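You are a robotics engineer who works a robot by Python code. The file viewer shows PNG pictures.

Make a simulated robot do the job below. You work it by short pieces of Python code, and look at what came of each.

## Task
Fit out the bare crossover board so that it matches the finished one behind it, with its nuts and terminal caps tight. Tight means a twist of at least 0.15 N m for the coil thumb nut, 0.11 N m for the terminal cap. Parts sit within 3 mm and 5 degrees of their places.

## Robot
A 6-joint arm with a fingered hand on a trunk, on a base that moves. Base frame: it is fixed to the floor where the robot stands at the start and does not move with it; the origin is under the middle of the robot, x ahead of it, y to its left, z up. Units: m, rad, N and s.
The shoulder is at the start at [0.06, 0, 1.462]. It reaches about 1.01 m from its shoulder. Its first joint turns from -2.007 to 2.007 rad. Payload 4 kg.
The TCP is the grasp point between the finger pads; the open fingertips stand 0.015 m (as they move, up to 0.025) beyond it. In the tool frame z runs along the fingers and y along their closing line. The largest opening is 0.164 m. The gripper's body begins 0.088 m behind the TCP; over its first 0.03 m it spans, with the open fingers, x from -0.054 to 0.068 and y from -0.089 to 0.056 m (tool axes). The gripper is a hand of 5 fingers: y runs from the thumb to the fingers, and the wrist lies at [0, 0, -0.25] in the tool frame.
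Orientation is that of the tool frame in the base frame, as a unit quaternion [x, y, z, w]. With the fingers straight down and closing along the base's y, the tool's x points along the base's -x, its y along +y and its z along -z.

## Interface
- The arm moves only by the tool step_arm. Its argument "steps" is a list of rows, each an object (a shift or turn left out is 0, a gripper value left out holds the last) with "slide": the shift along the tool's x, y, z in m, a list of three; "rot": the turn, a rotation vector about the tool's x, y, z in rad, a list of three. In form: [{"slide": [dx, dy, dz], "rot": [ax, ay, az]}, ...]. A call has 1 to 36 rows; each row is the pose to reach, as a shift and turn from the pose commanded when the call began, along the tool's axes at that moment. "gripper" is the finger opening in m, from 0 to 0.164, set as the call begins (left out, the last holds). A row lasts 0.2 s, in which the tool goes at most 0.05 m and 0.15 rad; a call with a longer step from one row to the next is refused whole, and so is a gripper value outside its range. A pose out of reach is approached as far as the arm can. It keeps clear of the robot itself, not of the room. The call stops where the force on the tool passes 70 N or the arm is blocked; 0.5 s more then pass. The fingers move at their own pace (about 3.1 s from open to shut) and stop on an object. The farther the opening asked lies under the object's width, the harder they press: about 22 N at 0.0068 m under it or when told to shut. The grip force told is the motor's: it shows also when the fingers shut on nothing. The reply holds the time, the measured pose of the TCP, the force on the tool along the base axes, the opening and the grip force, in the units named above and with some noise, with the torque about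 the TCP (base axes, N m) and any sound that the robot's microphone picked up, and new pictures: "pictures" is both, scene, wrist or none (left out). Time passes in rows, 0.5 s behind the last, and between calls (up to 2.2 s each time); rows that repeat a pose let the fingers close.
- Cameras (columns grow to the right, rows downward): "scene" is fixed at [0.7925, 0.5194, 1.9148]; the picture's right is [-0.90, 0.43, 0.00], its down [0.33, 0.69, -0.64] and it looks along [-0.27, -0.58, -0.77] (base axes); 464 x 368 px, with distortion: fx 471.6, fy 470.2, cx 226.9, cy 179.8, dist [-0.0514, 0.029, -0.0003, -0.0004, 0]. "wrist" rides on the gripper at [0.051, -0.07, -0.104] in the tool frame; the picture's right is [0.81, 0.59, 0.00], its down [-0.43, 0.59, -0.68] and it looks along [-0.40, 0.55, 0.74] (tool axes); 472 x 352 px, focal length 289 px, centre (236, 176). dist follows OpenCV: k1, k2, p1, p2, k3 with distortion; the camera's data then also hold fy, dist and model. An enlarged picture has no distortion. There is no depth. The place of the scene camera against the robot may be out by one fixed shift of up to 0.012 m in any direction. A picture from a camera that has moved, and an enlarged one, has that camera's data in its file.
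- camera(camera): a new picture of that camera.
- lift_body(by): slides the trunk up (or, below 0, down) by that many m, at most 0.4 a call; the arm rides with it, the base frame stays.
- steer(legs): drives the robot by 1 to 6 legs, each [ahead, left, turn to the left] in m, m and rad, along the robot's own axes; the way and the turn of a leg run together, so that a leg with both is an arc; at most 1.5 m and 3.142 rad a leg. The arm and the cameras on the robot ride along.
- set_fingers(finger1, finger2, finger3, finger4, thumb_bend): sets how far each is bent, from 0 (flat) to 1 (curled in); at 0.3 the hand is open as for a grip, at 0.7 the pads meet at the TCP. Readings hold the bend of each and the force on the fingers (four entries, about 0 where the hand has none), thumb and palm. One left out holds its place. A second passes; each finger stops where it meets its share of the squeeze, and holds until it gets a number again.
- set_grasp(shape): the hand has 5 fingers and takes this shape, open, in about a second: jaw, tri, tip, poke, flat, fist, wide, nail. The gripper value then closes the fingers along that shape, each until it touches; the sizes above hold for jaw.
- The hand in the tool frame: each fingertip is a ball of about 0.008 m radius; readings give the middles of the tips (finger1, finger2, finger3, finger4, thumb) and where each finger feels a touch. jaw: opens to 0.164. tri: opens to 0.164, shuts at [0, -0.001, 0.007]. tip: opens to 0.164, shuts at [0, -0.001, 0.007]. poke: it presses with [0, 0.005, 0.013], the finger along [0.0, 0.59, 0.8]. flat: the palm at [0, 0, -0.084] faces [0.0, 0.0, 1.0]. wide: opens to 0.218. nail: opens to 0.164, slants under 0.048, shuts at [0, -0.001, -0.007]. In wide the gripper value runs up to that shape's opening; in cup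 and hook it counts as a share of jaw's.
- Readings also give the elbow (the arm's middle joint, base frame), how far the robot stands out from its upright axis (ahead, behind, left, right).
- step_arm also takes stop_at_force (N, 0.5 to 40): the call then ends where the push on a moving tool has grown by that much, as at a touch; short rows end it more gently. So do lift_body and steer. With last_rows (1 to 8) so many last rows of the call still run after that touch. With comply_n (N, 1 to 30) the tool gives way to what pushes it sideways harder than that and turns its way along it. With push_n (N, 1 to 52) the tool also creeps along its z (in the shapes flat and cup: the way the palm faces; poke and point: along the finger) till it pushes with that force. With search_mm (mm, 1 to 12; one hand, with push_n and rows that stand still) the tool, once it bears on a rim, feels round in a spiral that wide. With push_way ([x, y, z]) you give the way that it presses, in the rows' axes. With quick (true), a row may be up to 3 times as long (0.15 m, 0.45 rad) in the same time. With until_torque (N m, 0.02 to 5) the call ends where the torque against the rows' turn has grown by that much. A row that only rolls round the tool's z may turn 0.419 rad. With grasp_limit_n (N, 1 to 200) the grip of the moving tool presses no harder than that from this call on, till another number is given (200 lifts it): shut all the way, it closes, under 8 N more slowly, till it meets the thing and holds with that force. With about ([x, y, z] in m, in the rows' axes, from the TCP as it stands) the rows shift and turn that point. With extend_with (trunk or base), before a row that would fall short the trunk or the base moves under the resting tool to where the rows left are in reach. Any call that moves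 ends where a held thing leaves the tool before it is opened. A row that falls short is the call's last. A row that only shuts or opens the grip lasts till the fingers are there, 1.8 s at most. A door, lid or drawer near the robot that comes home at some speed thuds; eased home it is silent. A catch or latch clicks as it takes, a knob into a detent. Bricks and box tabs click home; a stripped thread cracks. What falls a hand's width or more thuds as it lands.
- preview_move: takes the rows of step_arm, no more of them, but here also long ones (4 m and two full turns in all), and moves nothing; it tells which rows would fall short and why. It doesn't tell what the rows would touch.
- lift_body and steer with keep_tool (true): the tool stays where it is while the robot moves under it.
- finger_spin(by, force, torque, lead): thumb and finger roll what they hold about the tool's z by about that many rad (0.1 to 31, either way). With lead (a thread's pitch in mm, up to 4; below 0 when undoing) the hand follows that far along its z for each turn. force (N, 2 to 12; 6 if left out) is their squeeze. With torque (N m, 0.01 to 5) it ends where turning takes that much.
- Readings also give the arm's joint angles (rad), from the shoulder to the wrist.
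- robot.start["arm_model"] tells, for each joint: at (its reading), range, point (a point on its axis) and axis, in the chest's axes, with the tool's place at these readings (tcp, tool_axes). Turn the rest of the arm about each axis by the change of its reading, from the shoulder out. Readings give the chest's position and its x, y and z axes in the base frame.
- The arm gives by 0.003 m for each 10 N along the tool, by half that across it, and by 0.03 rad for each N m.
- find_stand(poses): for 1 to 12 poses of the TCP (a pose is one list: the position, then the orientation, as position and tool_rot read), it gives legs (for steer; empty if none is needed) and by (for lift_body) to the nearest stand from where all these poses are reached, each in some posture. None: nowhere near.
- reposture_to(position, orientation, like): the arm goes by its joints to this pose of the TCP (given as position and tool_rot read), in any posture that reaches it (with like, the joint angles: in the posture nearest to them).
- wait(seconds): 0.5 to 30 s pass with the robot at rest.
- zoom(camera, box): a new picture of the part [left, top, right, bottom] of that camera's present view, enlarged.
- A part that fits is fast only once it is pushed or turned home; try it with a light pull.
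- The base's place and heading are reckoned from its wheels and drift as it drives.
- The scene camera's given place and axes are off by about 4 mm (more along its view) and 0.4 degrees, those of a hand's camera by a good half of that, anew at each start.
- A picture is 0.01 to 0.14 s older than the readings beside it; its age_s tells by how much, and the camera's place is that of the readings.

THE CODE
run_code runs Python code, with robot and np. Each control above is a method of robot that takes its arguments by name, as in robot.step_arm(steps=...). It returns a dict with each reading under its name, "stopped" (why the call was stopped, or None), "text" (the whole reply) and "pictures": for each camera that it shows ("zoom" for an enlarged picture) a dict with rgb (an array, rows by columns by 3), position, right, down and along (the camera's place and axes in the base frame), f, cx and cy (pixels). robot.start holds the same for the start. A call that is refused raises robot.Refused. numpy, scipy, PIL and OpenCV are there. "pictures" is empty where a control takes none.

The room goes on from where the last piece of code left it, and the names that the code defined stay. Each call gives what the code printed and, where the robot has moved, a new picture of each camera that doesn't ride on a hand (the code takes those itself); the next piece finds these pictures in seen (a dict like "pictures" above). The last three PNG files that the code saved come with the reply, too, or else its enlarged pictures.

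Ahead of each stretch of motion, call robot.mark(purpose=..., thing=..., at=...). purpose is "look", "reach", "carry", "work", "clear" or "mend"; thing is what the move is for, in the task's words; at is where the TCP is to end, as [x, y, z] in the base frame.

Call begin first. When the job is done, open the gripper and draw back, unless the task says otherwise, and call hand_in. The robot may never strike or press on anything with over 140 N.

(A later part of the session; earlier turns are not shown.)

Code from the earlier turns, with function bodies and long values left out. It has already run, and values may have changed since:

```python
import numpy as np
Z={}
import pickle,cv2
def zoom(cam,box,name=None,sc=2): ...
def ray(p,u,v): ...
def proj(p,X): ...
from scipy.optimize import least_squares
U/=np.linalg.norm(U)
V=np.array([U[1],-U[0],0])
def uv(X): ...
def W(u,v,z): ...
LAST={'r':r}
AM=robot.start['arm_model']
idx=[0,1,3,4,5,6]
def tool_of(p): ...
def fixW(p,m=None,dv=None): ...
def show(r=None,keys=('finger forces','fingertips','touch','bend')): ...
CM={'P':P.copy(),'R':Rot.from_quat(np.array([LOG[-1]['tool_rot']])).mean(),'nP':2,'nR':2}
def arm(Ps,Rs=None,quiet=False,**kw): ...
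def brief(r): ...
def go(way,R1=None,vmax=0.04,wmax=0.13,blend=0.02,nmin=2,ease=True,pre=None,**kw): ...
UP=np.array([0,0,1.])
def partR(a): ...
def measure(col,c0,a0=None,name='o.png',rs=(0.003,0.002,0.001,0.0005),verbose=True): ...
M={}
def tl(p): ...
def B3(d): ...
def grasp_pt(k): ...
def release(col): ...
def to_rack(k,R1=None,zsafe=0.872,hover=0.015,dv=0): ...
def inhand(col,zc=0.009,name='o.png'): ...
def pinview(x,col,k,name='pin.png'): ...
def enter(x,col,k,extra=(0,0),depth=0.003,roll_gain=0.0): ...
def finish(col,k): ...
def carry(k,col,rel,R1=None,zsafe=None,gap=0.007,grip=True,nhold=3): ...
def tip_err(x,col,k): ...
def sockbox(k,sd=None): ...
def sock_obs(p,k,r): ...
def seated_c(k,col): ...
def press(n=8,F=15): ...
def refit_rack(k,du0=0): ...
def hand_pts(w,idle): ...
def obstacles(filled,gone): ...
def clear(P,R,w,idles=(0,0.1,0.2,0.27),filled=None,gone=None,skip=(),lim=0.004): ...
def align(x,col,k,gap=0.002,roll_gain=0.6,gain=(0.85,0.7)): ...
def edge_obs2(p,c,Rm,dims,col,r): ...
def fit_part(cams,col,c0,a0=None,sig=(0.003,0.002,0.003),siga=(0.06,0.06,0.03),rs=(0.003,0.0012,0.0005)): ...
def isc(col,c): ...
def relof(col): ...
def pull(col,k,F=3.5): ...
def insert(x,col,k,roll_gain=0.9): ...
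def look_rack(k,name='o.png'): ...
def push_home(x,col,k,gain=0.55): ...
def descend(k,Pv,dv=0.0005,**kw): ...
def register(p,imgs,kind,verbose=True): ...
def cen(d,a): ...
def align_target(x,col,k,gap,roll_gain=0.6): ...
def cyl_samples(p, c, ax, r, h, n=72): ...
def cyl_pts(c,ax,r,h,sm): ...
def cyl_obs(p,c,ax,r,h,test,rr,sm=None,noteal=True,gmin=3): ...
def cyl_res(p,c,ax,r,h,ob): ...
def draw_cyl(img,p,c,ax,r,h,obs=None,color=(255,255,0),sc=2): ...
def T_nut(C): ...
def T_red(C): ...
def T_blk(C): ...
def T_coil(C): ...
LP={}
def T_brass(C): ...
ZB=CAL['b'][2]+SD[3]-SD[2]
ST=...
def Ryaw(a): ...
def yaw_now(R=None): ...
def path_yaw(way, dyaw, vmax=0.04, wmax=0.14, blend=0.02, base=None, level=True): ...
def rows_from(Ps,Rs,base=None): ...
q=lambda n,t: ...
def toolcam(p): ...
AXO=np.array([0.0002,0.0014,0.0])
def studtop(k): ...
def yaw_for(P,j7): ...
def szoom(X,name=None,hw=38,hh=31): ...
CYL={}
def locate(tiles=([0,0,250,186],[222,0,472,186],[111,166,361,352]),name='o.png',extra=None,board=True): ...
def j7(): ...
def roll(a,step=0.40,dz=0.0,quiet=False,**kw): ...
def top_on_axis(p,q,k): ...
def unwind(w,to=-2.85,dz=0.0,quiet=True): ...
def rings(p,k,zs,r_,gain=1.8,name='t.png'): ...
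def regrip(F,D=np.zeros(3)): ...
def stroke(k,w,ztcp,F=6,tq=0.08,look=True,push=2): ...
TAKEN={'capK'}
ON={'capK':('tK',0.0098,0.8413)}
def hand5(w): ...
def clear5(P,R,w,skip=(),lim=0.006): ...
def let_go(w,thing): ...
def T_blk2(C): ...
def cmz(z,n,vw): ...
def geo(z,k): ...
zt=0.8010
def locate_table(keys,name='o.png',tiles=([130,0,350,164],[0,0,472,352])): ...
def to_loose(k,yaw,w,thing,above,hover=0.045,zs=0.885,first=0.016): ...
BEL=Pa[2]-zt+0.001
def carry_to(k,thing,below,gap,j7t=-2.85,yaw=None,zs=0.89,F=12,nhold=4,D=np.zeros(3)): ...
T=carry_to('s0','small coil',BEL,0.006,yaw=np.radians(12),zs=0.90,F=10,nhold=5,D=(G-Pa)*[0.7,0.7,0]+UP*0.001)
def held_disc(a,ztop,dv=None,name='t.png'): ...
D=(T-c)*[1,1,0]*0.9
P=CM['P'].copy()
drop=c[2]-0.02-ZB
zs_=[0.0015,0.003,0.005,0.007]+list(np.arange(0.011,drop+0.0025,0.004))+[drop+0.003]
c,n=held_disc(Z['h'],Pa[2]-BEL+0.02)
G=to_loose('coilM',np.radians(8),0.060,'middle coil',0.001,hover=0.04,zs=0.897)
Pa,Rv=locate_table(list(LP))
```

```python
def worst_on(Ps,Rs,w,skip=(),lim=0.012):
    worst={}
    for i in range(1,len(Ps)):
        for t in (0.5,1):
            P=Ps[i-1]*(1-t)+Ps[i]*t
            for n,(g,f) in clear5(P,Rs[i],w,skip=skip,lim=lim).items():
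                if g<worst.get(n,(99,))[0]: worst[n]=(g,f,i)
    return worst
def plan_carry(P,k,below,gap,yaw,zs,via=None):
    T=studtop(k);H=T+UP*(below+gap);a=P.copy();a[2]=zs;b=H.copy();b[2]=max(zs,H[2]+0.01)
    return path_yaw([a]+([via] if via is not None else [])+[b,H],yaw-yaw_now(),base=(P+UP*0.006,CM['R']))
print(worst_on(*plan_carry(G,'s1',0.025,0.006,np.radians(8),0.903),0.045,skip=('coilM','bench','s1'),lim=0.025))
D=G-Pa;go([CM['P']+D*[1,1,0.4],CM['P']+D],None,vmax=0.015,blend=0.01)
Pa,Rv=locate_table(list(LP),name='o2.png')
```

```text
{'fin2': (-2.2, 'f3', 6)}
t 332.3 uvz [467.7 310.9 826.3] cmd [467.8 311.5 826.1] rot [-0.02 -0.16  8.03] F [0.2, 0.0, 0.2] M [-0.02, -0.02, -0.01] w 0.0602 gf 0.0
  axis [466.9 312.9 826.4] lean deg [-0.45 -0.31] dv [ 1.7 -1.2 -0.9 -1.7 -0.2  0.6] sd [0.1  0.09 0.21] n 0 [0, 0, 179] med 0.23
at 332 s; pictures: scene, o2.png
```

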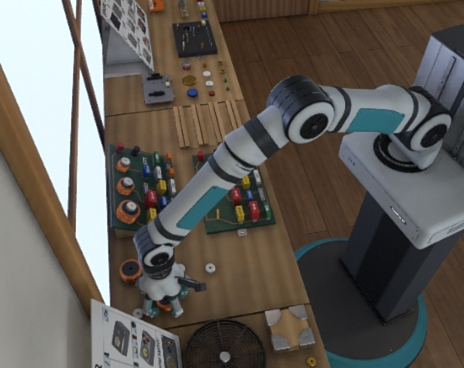

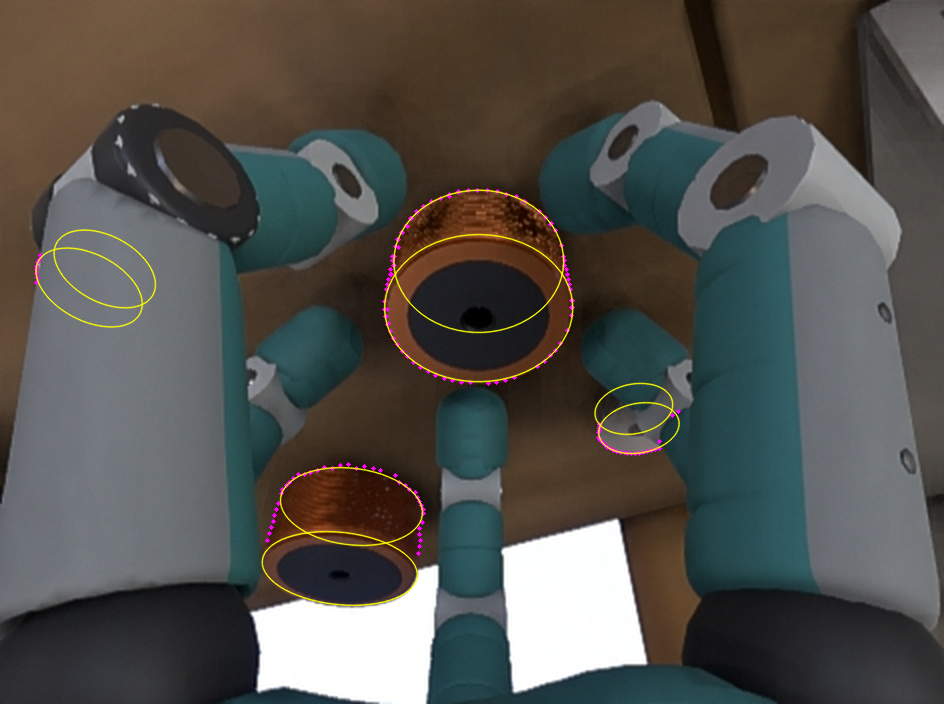

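```python
def carry_to(k,thing,below,gap,j7t=-2.85,yaw=None,zs=0.89,F=12,nhold=4,D=np.zeros(3),via=None,blend=0.02):
    T=studtop(k);H=T+UP*(below+gap)+B3([0.0003,0.0,0]);robot.mark(purpose='carry',thing=thing,at=list(T+UP*below))
    yt=yaw_for(H,j7t) if yaw is None else yaw
    P=CM['P']+D;a=P.copy();a[2]=zs;b=H.copy();b[2]=max(zs,H[2]+0.01)
    mid=[] if via is None else [(1-t)**2*a+2*t*(1-t)*via+t*t*b for t in(0.25,0.5,0.75)]
    Ps,Rs=path_yaw([a]+mid+[b,H],yt-yaw_now(),base=(P+UP*0.006,CM['R']),blend=blend)
    print('path',worst_on(Ps,Rs,0.045,skip=('bench',k),lim=0.012))
    arm([P]*nhold+[P+UP*0.006]+Ps+[Ps[-1]],[CM['R']]*(nhold+1)+Rs+[Rs[-1]],gripper=0.0,grasp_limit_n=F);show(keys=('finger forces','joint angles'))
    return T
BEL=Pa[2]-zt;TAKEN.add('coilM')
T=carry_to('s1','middle coil',BEL,0.006,yaw=np.radians(8),zs=0.903,F=10,nhold=5,D=(G-Pa)*[0.6,0.6,0],via=W(0.35,0.17,0.903))
Pa,Rv=locate()
Z['h']=zoom('wrist',[170,100,304,210],'h')
c,n=held_disc(Z['h'],Pa[2]-BEL+0.024);print((uv(T)*1000).round(1),BEL)
```

```text
path {}
t 337.8 uvz [150.3 141.3 881.9] cmd [150.4 141.8 881.4] rot [-0.07  0.09  8.03] F [-0.3, -0.2, -1.5] M [-0.02, 0.0, 0.02] w 0.0408 gf 9.8
    finger forces [7.8, 9.4, 8.4, 8.2, 9.3, 0.0]
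    joint angles [0.611, 0.614, 0.0, 1.983, 0.0, 0.543, -0.49]
  axis [150.3 141.8 882.1] lean deg [-0.03 -0.29] dv [ 0.  -2.4 -0.3  0.1  0.9  0.9] sd [0.13 0.1  0.24] n 1 [44, 64, 80] med 0.38
  disc [150.3 141.7 880.7] r 16.89 rms 0.025 off axis [ 0.  -0.1 -1.4] tilt [-0.24 -0.08] n 120
[150.1 142.  849.9] 0.02542270718819617
at 338 s; pictures: scene, o.png, h.png
```

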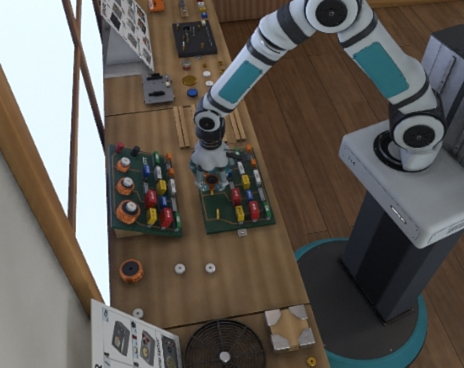

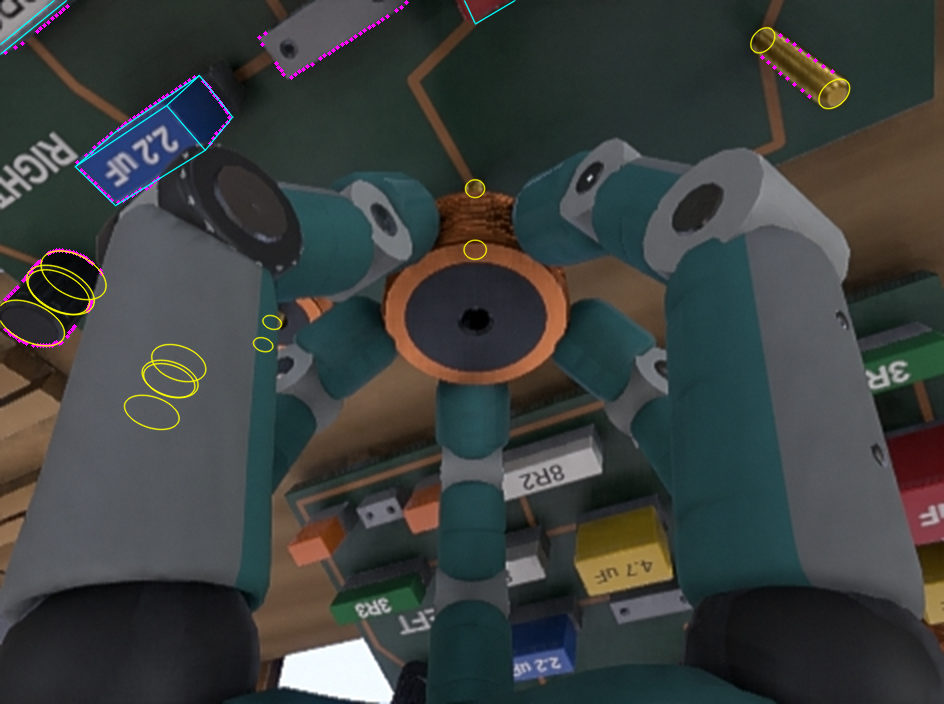

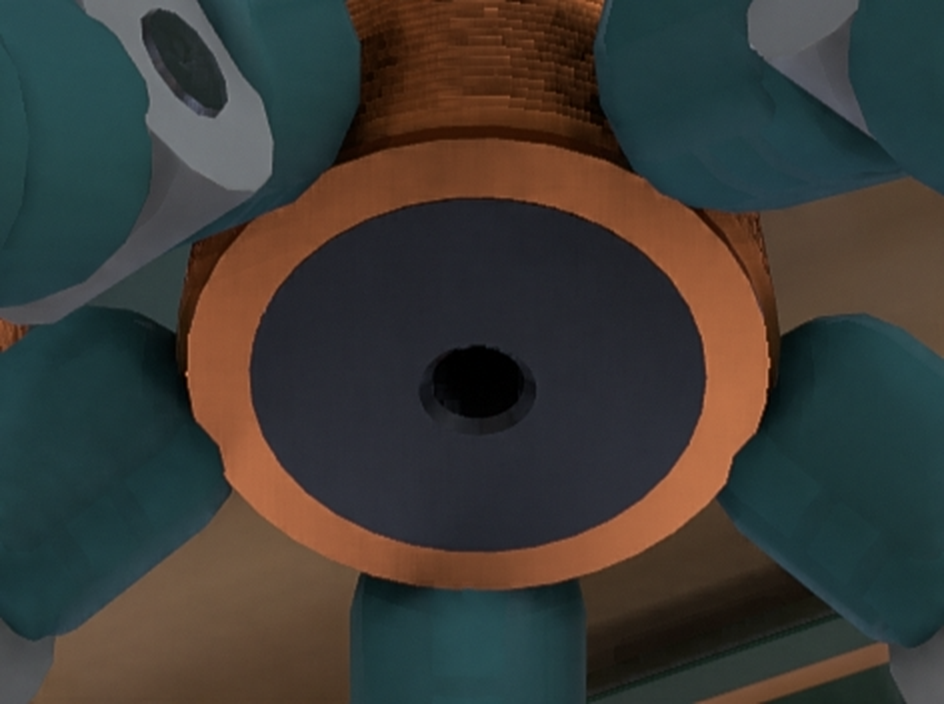

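```python
D=(T-c)*[1,1,0]*0.5;P=CM['P'].copy();drop=c[2]-0.024-ZB
zs_=[0.002,0.005,0.008]+list(np.arange(0.012,drop+0.0015,0.0045))+[drop+0.003]
r=arm([P+D-UP*z for z in zs_],stop_at_force=5);show(keys=('finger forces',))
Pa,Rv=locate();print('coil bottom over board',(Pa[2]-BEL-ZB)*1000)
Z['h']=zoom('wrist',[170,100,304,210],'h')
```

```text
t 340.8 uvz [149.  141.  838.8] cmd [149.  141.  838.8] rot [-0.16  0.02  8.03] F [0.0, -0.3, -1.9] M [0.01, -0.01, 0.02] w 0.041 gf 9.9
    stopped in row 12: the force on the tool changed by as much as was asked; the commanded pose now lies on the row's line, as far along as the tool got
    finger forces [8.1, 9.1, 9.5, 8.9, 9.8, 0.0]
  axis [149.7 142.1 837.9] lean deg [-0.13 -0.37] dv [ 1.8 -2.3 -0.8  0.2  1.   0.1] sd [0.05 0.07 0.21] n 2 [35, 73, 42] med 0.44
coil bottom over board 0.13684817290882112
at 341 s; pictures: scene, o.png, h.png
```

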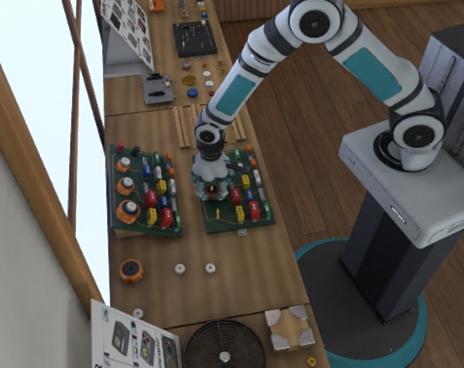

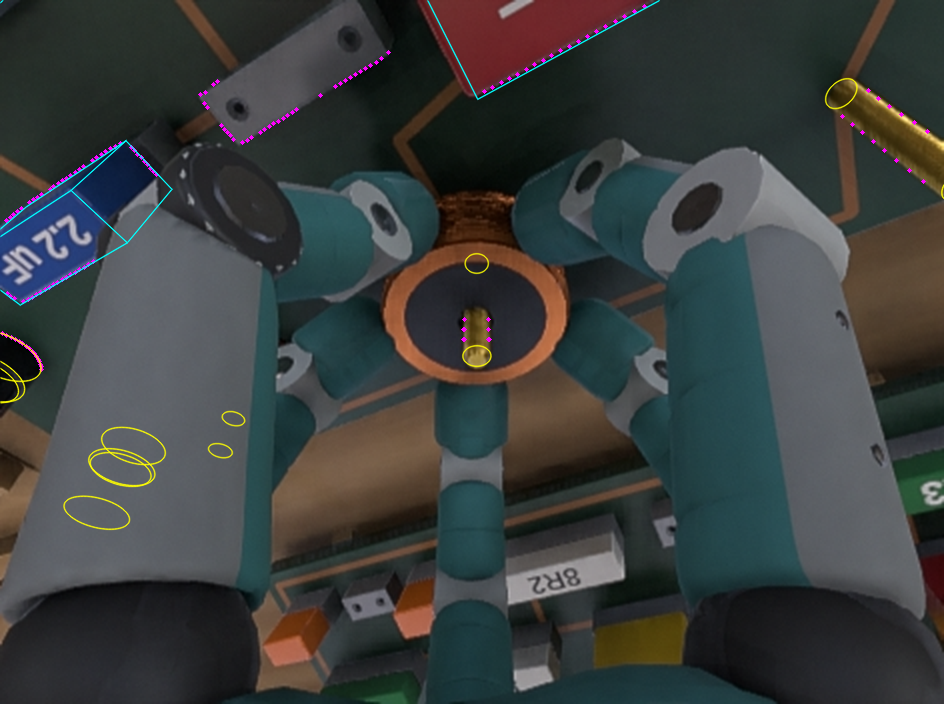

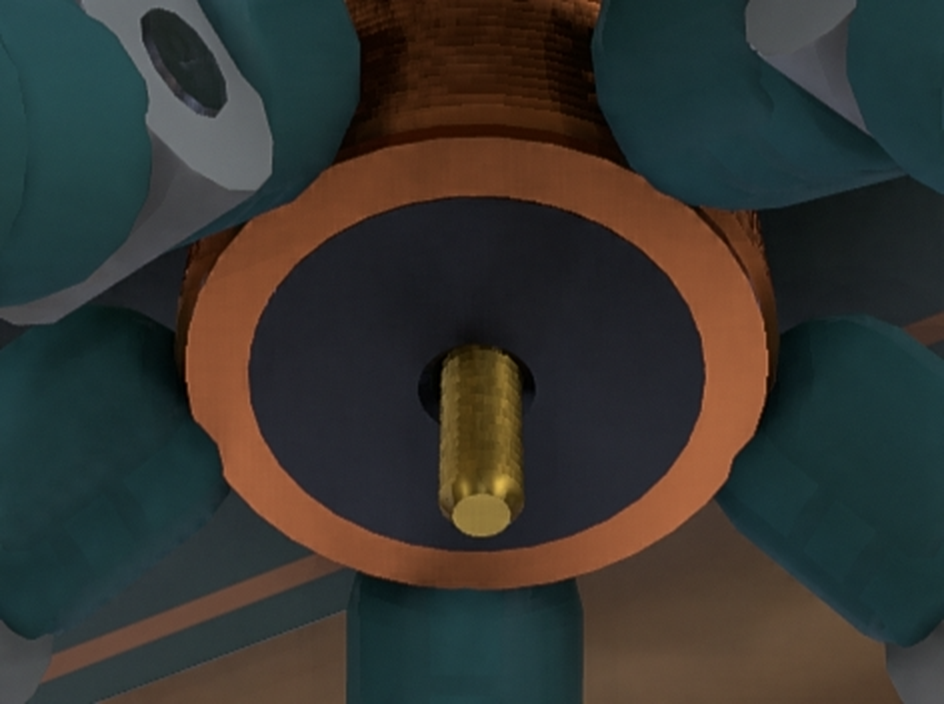

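```python
ON['coilM']=('s1',0.0225,ZB+0.024)
CYL['s1']=(W(ST['s1'][0],ST['s1'][1],ZB+0.025),0.0031,0.0115,T_brass,True)
def to_loose(k,yaw,w,thing,above,hover=0.045,zs=0.885,first=0.016,via=None,dry=False):
    G=LP[k]['c']+UP*(LP[k]['h']+above)
    P=CM['P'];a=P.copy();a[2]=max(zs,P[2]+0.03);b=G.copy();b[2]=max(zs,G[2]+hover+0.012)
    mid=[] if via is None else [(1-t)**2*a+2*t*(1-t)*via+t*t*b for t in(0.2,0.4,0.6,0.8)]
    Ps,Rs=path_yaw([a]+mid+[b,G+UP*hover],yaw-yaw_now(),base=(P+UP*first,CM['R']))
    print('path',worst_on(Ps,Rs,w,lim=0.012))
    if dry: return G
    robot.mark(purpose='reach',thing=thing,at=list(G))
    kw={} if abs(LAST['r']['grip_width']-w)<0.002 else dict(gripper=w)
    arm([P+UP*first]+Ps+[Ps[-1]],[CM['R']]+Rs+[Rs[-1]],**kw);return G
G=to_loose('coilL',np.radians(41),0.070,'large coil',0.002,hover=0.04,zs=0.897,via=W(0.40,0.16,0.897),dry=True)
print(clear5(G,Ryaw(np.radians(41)),0.07,skip=('coilL',),lim=0.03))
```

```text
path {'fin2': (6.3, 'f4', 7)}
{'bench': (15.4, 'f1'), 'fin2': (22.0, 'f4')}
at 341 s; pictures: none, as the robot has not moved
```

```python
let_go(0.051,'middle coil')
G=to_loose('coilL',np.radians(41),0.070,'large coil',0.002,hover=0.04,zs=0.897,via=W(0.415,0.16,0.897))
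Pa,Rv=locate_table(list(LP));print((uv(G)*1000).round(1));show(keys=('fingertips','joint angles'))
```

```text
t 342.2 uvz [149.2 140.8 838.9] cmd [149.1 140.9 838.8] rot [-0.07  0.09  8.03] F [-0.01, -0.12, 0.19] M [0.0, 0.01, 0.01] w 0.0502 gf 0.0
path {}
t 345.5 uvz [369.3 393.9 872. ] cmd [368.6 393.5 872.7] rot [-0.14  0.19 41.07] F [0.1, -0.1, 0.4] M [0.02, -0.01, 0.02] w 0.0693 gf 0.1
  axis [368.6 395.2 872.4] lean deg [-0.08  0.02] dv [-0.1 -1.9 -1.3 -0.4  0.1 -5.9] sd [0.21 0.15 0.26] n 0 [0, 0, 114] med 0.29
[368.3 393.3 833. ]
    fingertips [[0.0412, -0.0131, 0.0056], [0.0247, 0.0342, 0.0069], [-0.0255, 0.0355, 0.0075], [-0.0415, -0.0133, 0.0063], [-0.0004, -0.0425, 0.0067]]
    joint angles [0.185, 1.145, 0.0, 0.977, 0.003, 1.014, -0.644]
at 345 s; pictures: scene, o.png
```

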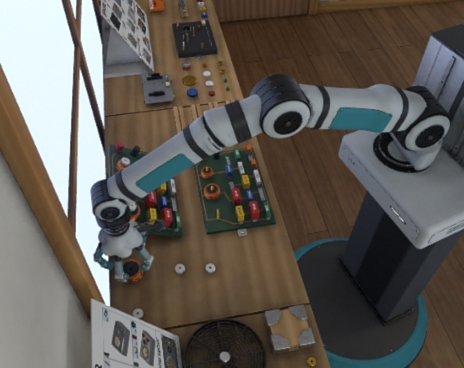

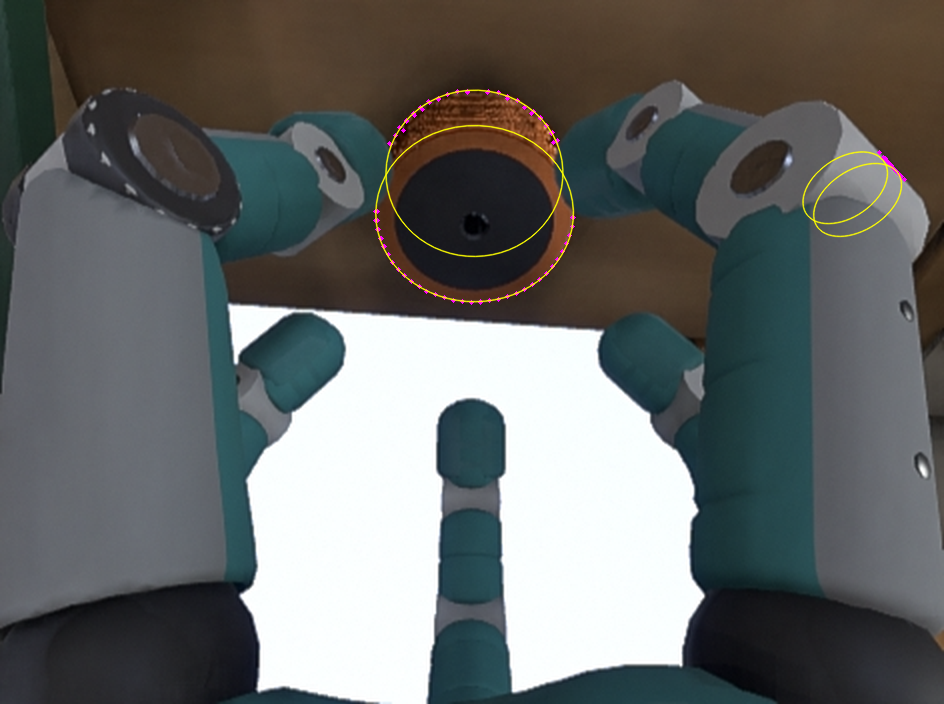

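```python
a=robot.camera(camera='wrist')['pictures']['wrist'];p=fixW(a,None,M['dv'])
for q in((116,152),(300,165)):
    o,d=ray(p,*q);X=o+d*(zt-o[2])/d[2];print((uv(X)*1000).round(1))
zoom('scene',[70,190,190,310],'s');
```

```text
[279.8 452.1 801. ]
[423.8 453.  801. ]
at 345 s; pictures: s.png
```

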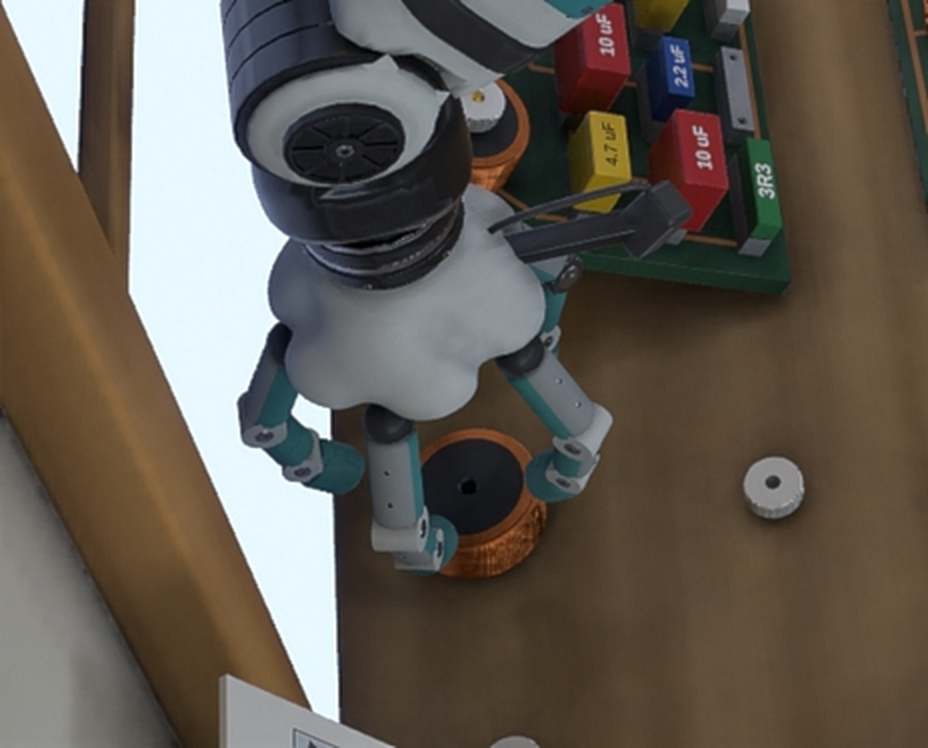

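```python
D=G-Pa;go([CM['P']+D*[1,1,0.4],CM['P']+D],None,vmax=0.015,blend=0.01)
Pa,Rv=locate_table(list(LP),name='o2.png')
```

```text
t 346.8 uvz [368.8 392.4 833.2] cmd [368.4 391.8 833.3] rot [-0.07  0.09 41.08] F [0.5, -0.3, 0.1] M [0.02, 0.02, 0.02] w 0.0693 gf 0.1
  axis [368.5 394.8 833.1] lean deg [-0.12 -0.13] dv [ 1.5 -2.7 -0.5 -0.3  0.2  0.6] sd [0.13 0.07 0.27] n 0 [0, 0, 94] med 0.27
at 347 s; pictures: scene, o2.png
```

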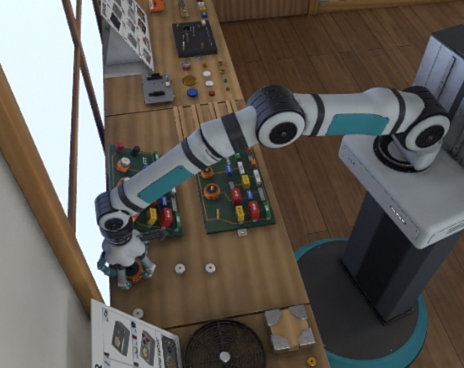

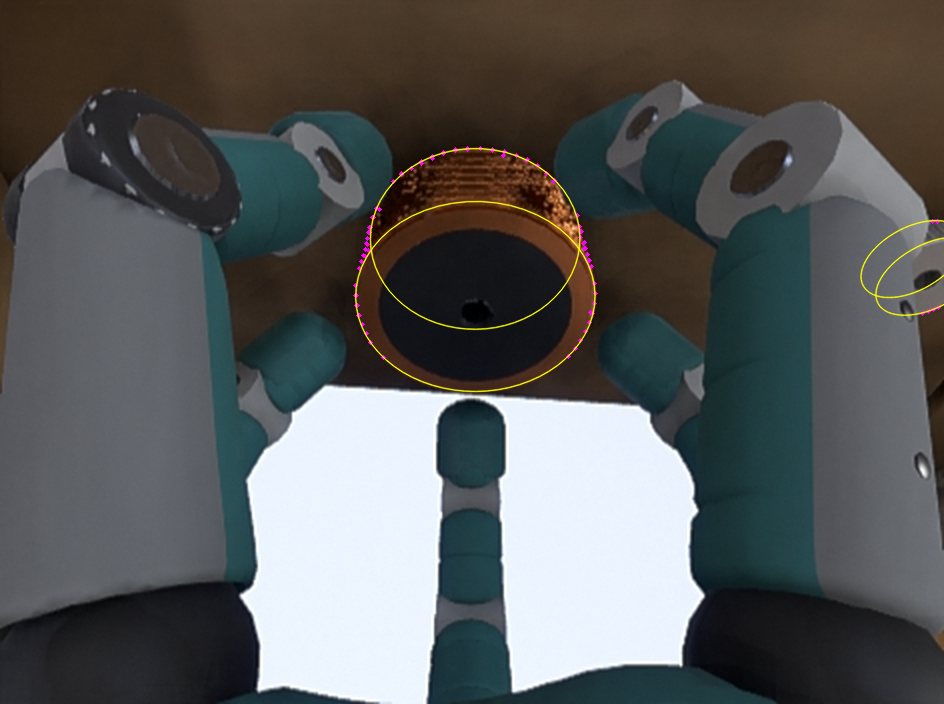

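```python
BEL=Pa[2]-zt;TAKEN.add('coilL')
T=carry_to('s2','large coil',BEL,0.006,yaw=np.radians(41),zs=0.91,F=12,nhold=5,D=(G-Pa)*[0.7,0.7,0],via=W(0.385,0.16,0.91))
Pa,Rv=locate()
Z['h']=zoom('wrist',[154,86,322,218],'h')
c,n=held_disc(Z['h'],Pa[2]-BEL+0.030);print((uv(T)*1000).round(1),BEL)
```

```text
path {}
t 350.6 uvz [241.1 142.1 894.1] cmd [240.4 140.  893.9] rot [-0.14  0.19 41.17] F [1.1, 0.0, -3.3] M [0.01, -0.02, -0.01] w 0.0525 gf 12.0
    finger forces [9.6, 10.3, 10.7, 10.5, 11.8, 0.0]
    joint angles [0.428, 0.548, 0.0, 2.065, 0.009, 0.527, -0.892]
  axis [241.5 142.  892.9] lean deg [-0.03 -0.11] dv [ 0.2 -0.7 -1.  -0.4  0.4  2.7] sd [0.22 0.18 0.72] n 0 [0, 68, 0] med 0.16
  disc [240.7 141.2 890.9] r 22.78 rms 0.055 off axis [-0.8 -0.8 -2. ] tilt [-0.41 -0.46] n 120
[240.1 140.  855.9] 0.032058505956792605
at 351 s; pictures: scene, o.png, h.png
```

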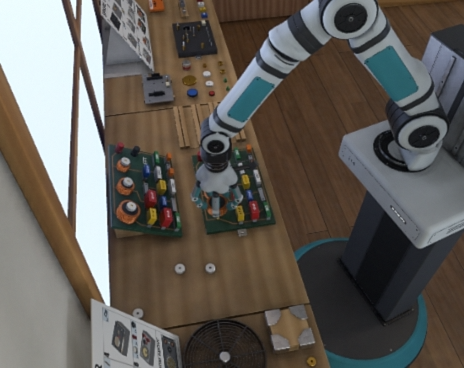

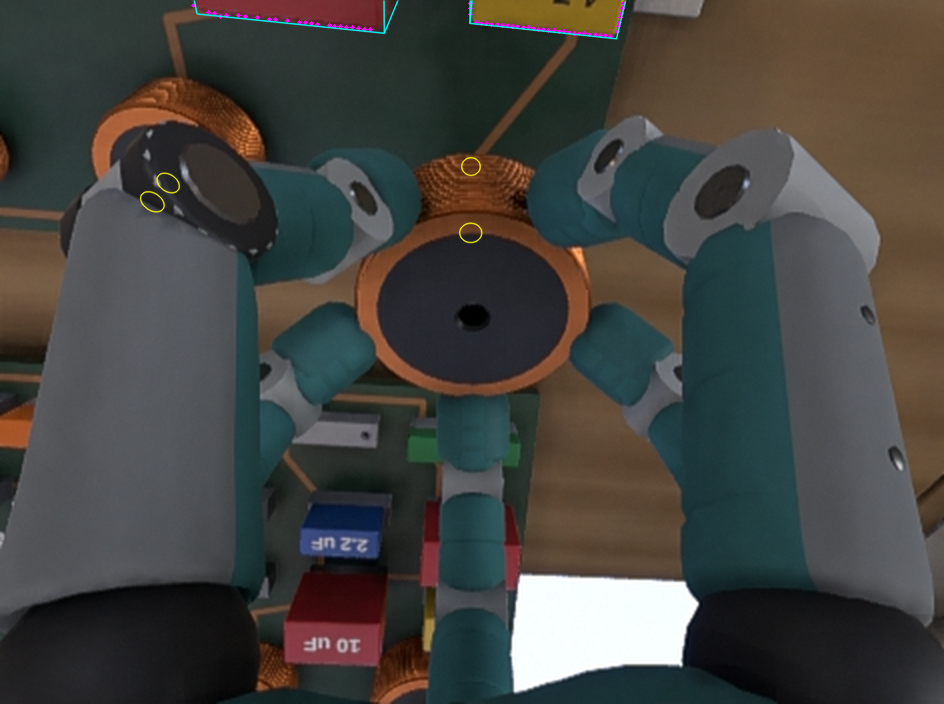

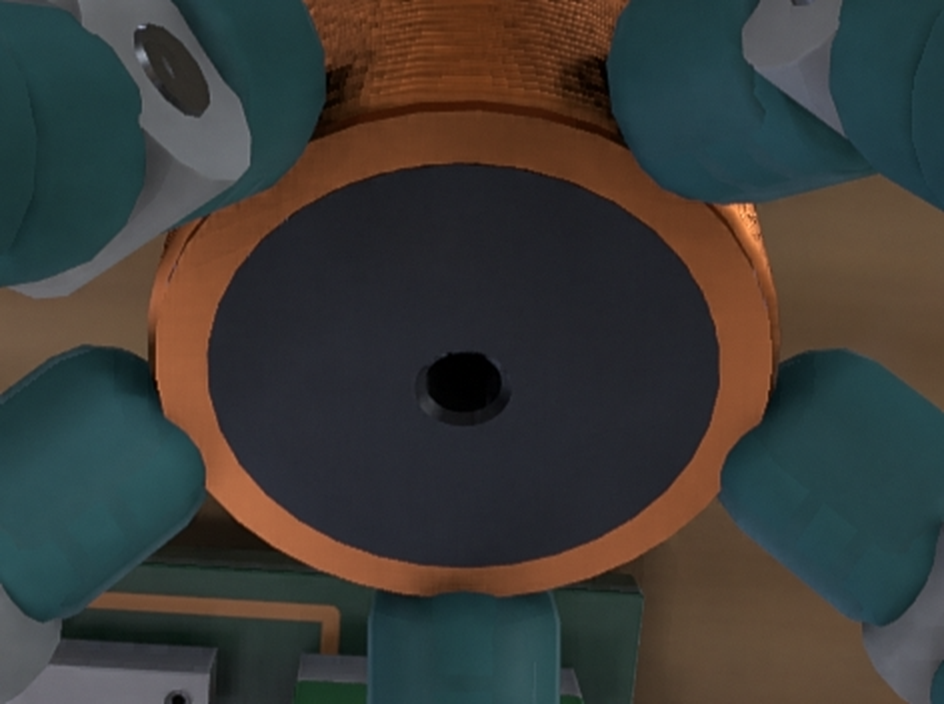

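```python
D=B3([-0.0007,-0.0016,0]);P=CM['P'].copy();drop=c[2]-0.001-0.030-ZB
zs_=[0.001,0.003,0.005,0.008]+list(np.arange(0.012,drop+0.002,0.0045))+[drop+0.004]
r=arm([P+D-UP*z for z in zs_],stop_at_force=6);show(keys=('finger forces',))
Pa,Rv=locate();print('coil bottom over board',(Pa[2]-BEL-ZB)*1000)
Z['h']=zoom('wrist',[154,86,322,218],'h')
```

```text
t 354.2 uvz [241.6 139.1 845.1] cmd [241.6 139.1 845.1] rot [-0.07  0.09 40.92] F [1.5, -1.1, -2.6] M [0.01, -0.01, -0.02] w 0.0523 gf 12.3
    stopped in row 14: the force on the tool changed by as much as was asked; the commanded pose now lies on the row's line, as far along as the tool got
    finger forces [10.8, 10.1, 11.0, 11.2, 12.3, 0.0]
  axis [241.6 139.5 843.6] lean deg [-0.17 -0.28] dv [ 1.9 -0.1 -3.5 -1.3  1.7  2.1] sd [0.05 0.08 0.18] n 0 [4, 133, 10] med 0.42
coil bottom over board -0.773196804979337
at 354 s; pictures: scene, o.png, h.png
```

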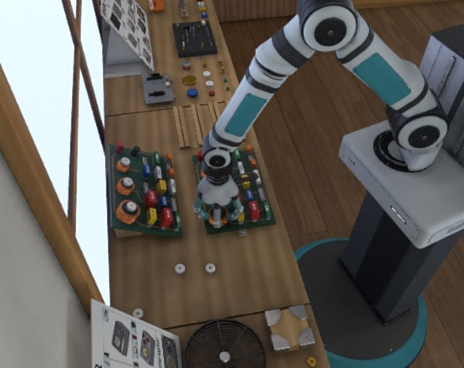

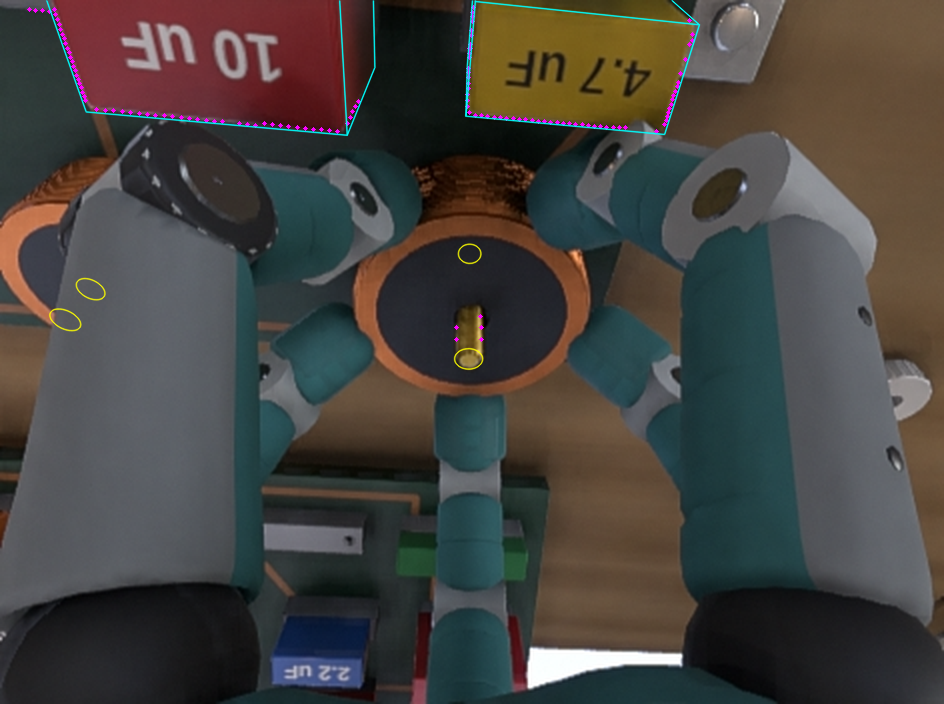

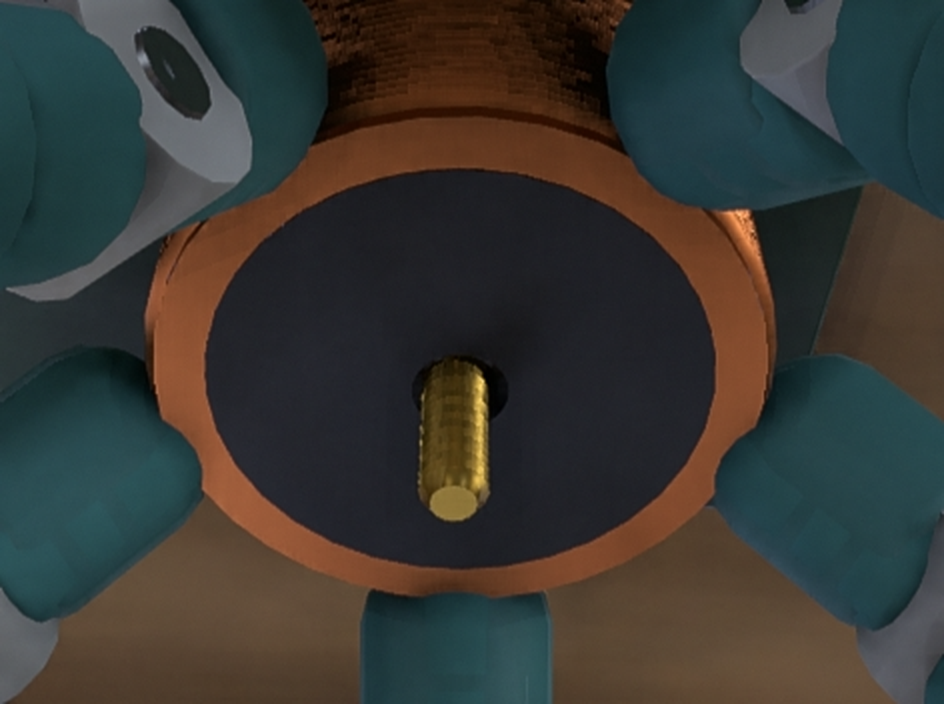

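```python
ON['coilL']=('s2',0.0284,ZB+0.030)
CYL['s2']=(W(ST['s2'][0],ST['s2'][1],ZB+0.031),0.0031,0.0115,T_brass,True)
let_go(0.061,'large coil')
G=to_loose('nutB',np.radians(95),0.061,'coil thumb nut',0.005,hover=0.04,zs=0.893)
Pa,Rv=locate_table(list(LP));print((uv(G)*1000).round(1));show(keys=('joint angles',))
zoom('wrist',[196,70,276,140],'n');
szoom(W(0.24,0.385,0.91),'s',hw=30,hh=24);
```

```text
t 355.7 uvz [241.1 139.1 845.2] cmd [241.6 139.1 845.1] rot [-0.07  0.09 40.92] F [1.57, -0.61, 0.43] M [0.07, 0.03, 0.02] w 0.06 gf 0.0
path {}
t 358.7 uvz [391.5 185.8 857.8] cmd [392.4 186.8 857.9] rot [-0.02 -0.18 94.94] F [0.4, -0.1, -0.7] M [-0.01, 0.0, 0.04] w 0.0597 gf 0.0
  axis [392.2 187.4 858.2] lean deg [-0.31  0.21] dv [ 0.8 -0.9 -0.5 -0.4 -1.  -0.9] sd [0.14 0.16 0.27] n 0 [0, 0, 213] med 0.16
[393.2 187.9 818. ]
    joint angles [0.106, 0.709, 0.0, 1.895, -0.002, 0.534, -1.501]
at 359 s; pictures: scene, o.png, n.png, s.png
```

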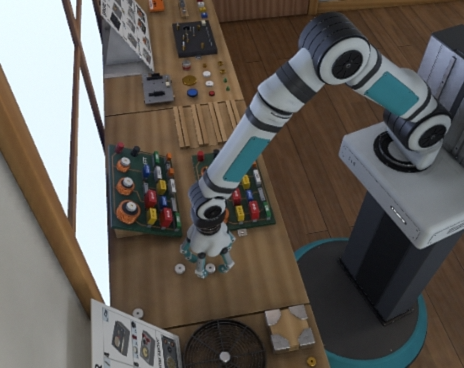

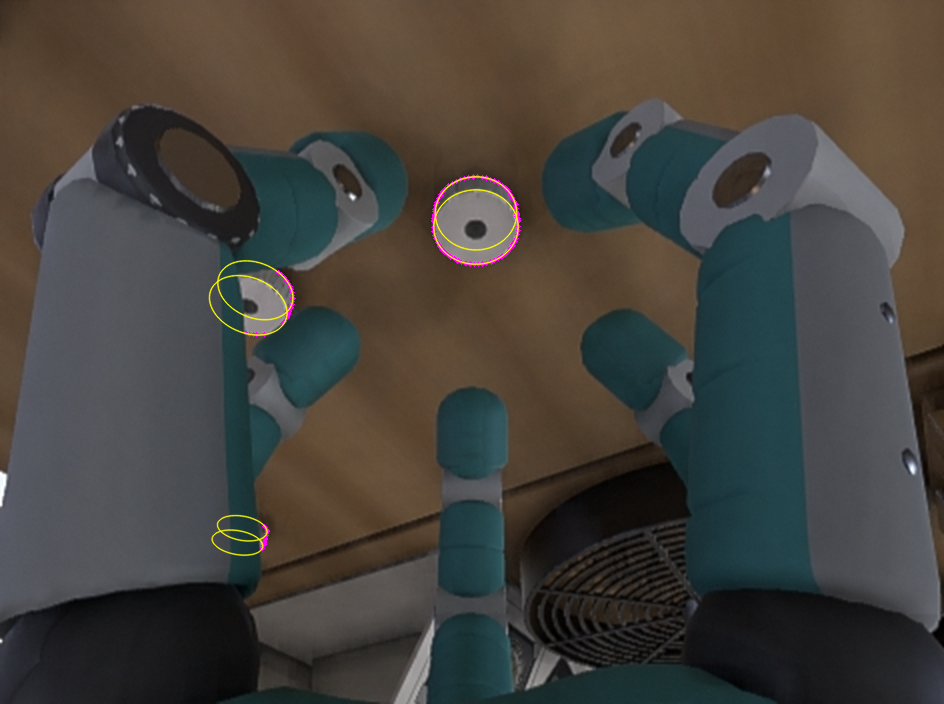

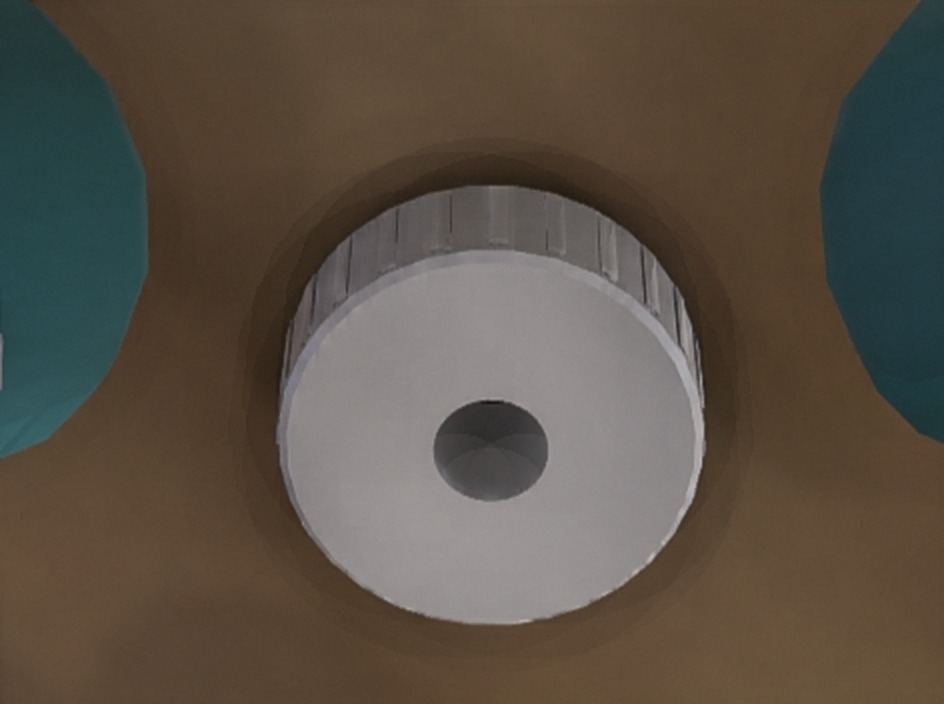

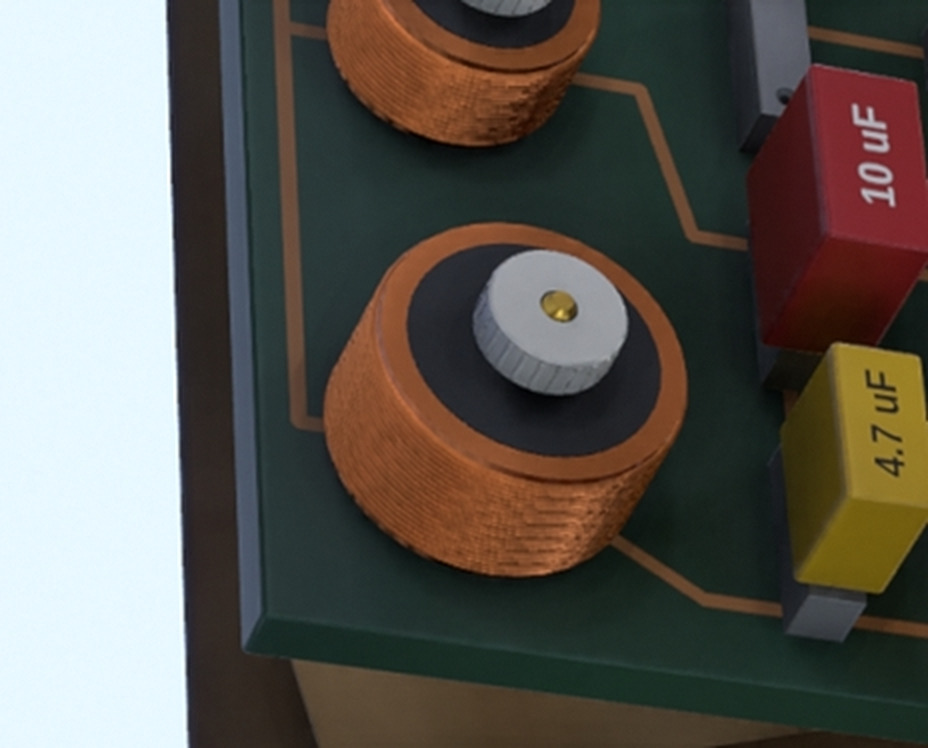

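```python
G=G+UP*0.0005
D=G-Pa;go([CM['P']+D*[1,1,0.4],CM['P']+D],None,vmax=0.015,blend=0.01,gripper=0.035)
Pa,Rv=locate_table(list(LP),name='o2.png');show(keys=('finger forces','fingertips','touch'))
```

```text
t 360.0 uvz [392.  187.2 819.8] cmd [392.9 187.3 818.7] rot [-0.02 -0.18 94.94] F [-0.4, 0.6, -0.3] M [0.03, -0.01, -0.02] w 0.036 gf 0.1
  axis [391.8 187.7 819.5] lean deg [-0.2   0.21] dv [ 0.3 -1.2 -0.5 -0.2 -0.1  0. ] sd [0.31 0.31 0.49] n 0 [0, 0, 72] med 0.28
    finger forces [0.0, 0.0, 0.0, 0.0, 0.0, 0.0]
    fingertips [[0.0222, -0.0062, 0.0056], [0.0125, 0.0179, 0.0055], [-0.0137, 0.0175, 0.0046], [-0.0215, -0.0066, 0.0047], [-0.0002, -0.0233, 0.0057]]
at 360 s; pictures: scene, o2.png
```

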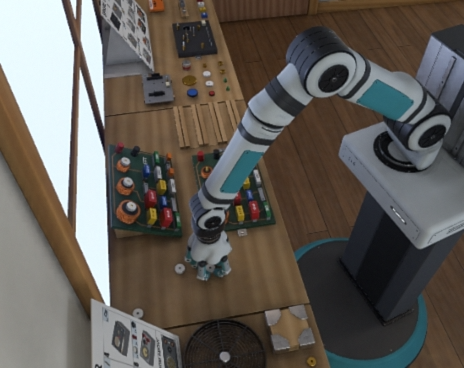

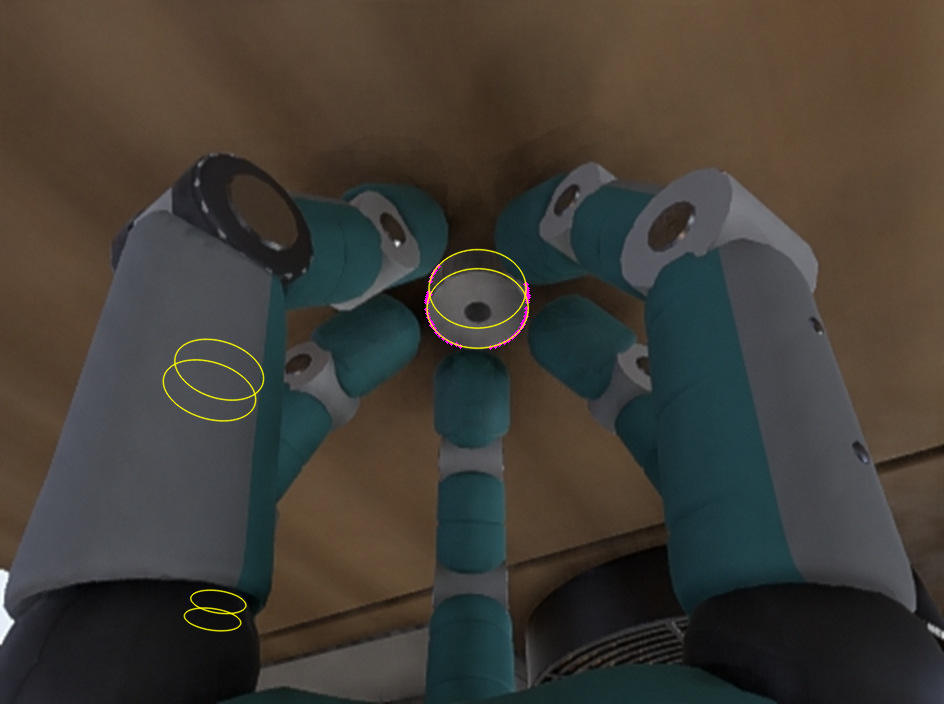

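```python
D=(G-Pa)*[0.8,0.8,0]+UP*(0.8171-Pa[2]);BEL=0.8171-zt;TAKEN.add('nutB')
T=carry_to('s2','coil thumb nut',BEL,0.006,j7t=-2.85,zs=0.892,F=8,nhold=4,D=D)
Pa,Rv=locate()
Z['h']=zoom('wrist',[196,120,276,190],'h');show(keys=('fingertips','touch'))
```

```text
Traceback (most recent call last):
  File "code138", line 3, in <module>
    T=carry_to('s2','coil thumb nut',BEL,0.006,j7t=-2.85,zs=0.892,F=8,nhold=4,D=D)
  File "code128", line 4, in carry_to
    yt=yaw_for(H,j7t) if yaw is None else yaw
       ~~~~~~~^^^^^^^
  File "code96", line 4, in yaw_for
    q,e=ik(P,RB,np.array([0.0004,-0.0013,1.194]),[np.arctan2(-P[1],P[0]-.06),0.7,0,1.9,0,0.5,-0.5]);return q[6]-j7
        ~~^^^^^^^^^^^^^^^^^^^^^^^^^^^^^^^^^^^^^^^^^^^^^^^^^^^^^^^^^^^^^^^^^^^^^^^^^^^^^^^^^^^^^^^^^
  File "code12", line 17, in ik
    s=least_squares(f,np.clip(qi[idx],rng[idx,0]+.01,rng[idx,1]-.01),bounds=(rng[idx,0],rng[idx,1]))
                                      ~~~^^^^^^^
TypeError: range indices must be integers or slices, not tuple
at 360 s; pictures: none, as the robot has not moved
```

```python
rng=np.array(AM['range']);print(idx,np.degrees(yaw_for(studtop('s2')+UP*0.022,-2.85)))
assert 140<np.degrees(yaw_for(studtop('s2')+UP*0.022,-2.85))<165
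T=carry_to('s2','coil thumb nut',BEL,0.006,j7t=-2.85,zs=0.892,F=8,nhold=4,D=D)
Pa,Rv=locate()
Z['h']=zoom('wrist',[196,120,276,190],'h');show(keys=('fingertips','touch'))
```

```text
[0, 1, 3, 4, 5, 6] 153.5887937230268
path {}
t 363.5 uvz [241.4 142.1 878.1] cmd [240.7 140.5 878. ] rot [ -0.03  -0.22 153.45] F [-0.4, -0.2, 0.2] M [0.03, 0.02, 0.0] w 0.0227 gf 8.0
    finger forces [7.9, 6.1, 7.3, 7.3, 6.4, 0.0]
    joint angles [0.428, 0.588, 0.0, 2.058, 0.002, 0.492, -2.847]
  axis [239.2 141.3 875.1] lean deg [-0.4   0.08] dv [ 0.3  0.4 -2.6 -3.3  6.4 -2.9] sd [0.19 0.23 0.35] n 2 [58, 110, 0] med 0.27
    fingertips [[0.0171, -0.0046, 0.0062], [0.0103, 0.0144, 0.0053], [-0.0116, 0.0139, 0.0058], [-0.0172, -0.0058, 0.006], [-0.0003, -0.0181, 0.0057]]
    touch [[0.0122, -0.0032, 0.0059], [0.0068, 0.0104, 0.0061], [-0.0075, 0.0097, 0.0064], [-0.0112, -0.0048, 0.0066], [-0.0007, -0.0133, 0.0057]]
at 363 s; pictures: scene, o.png, h.png
```

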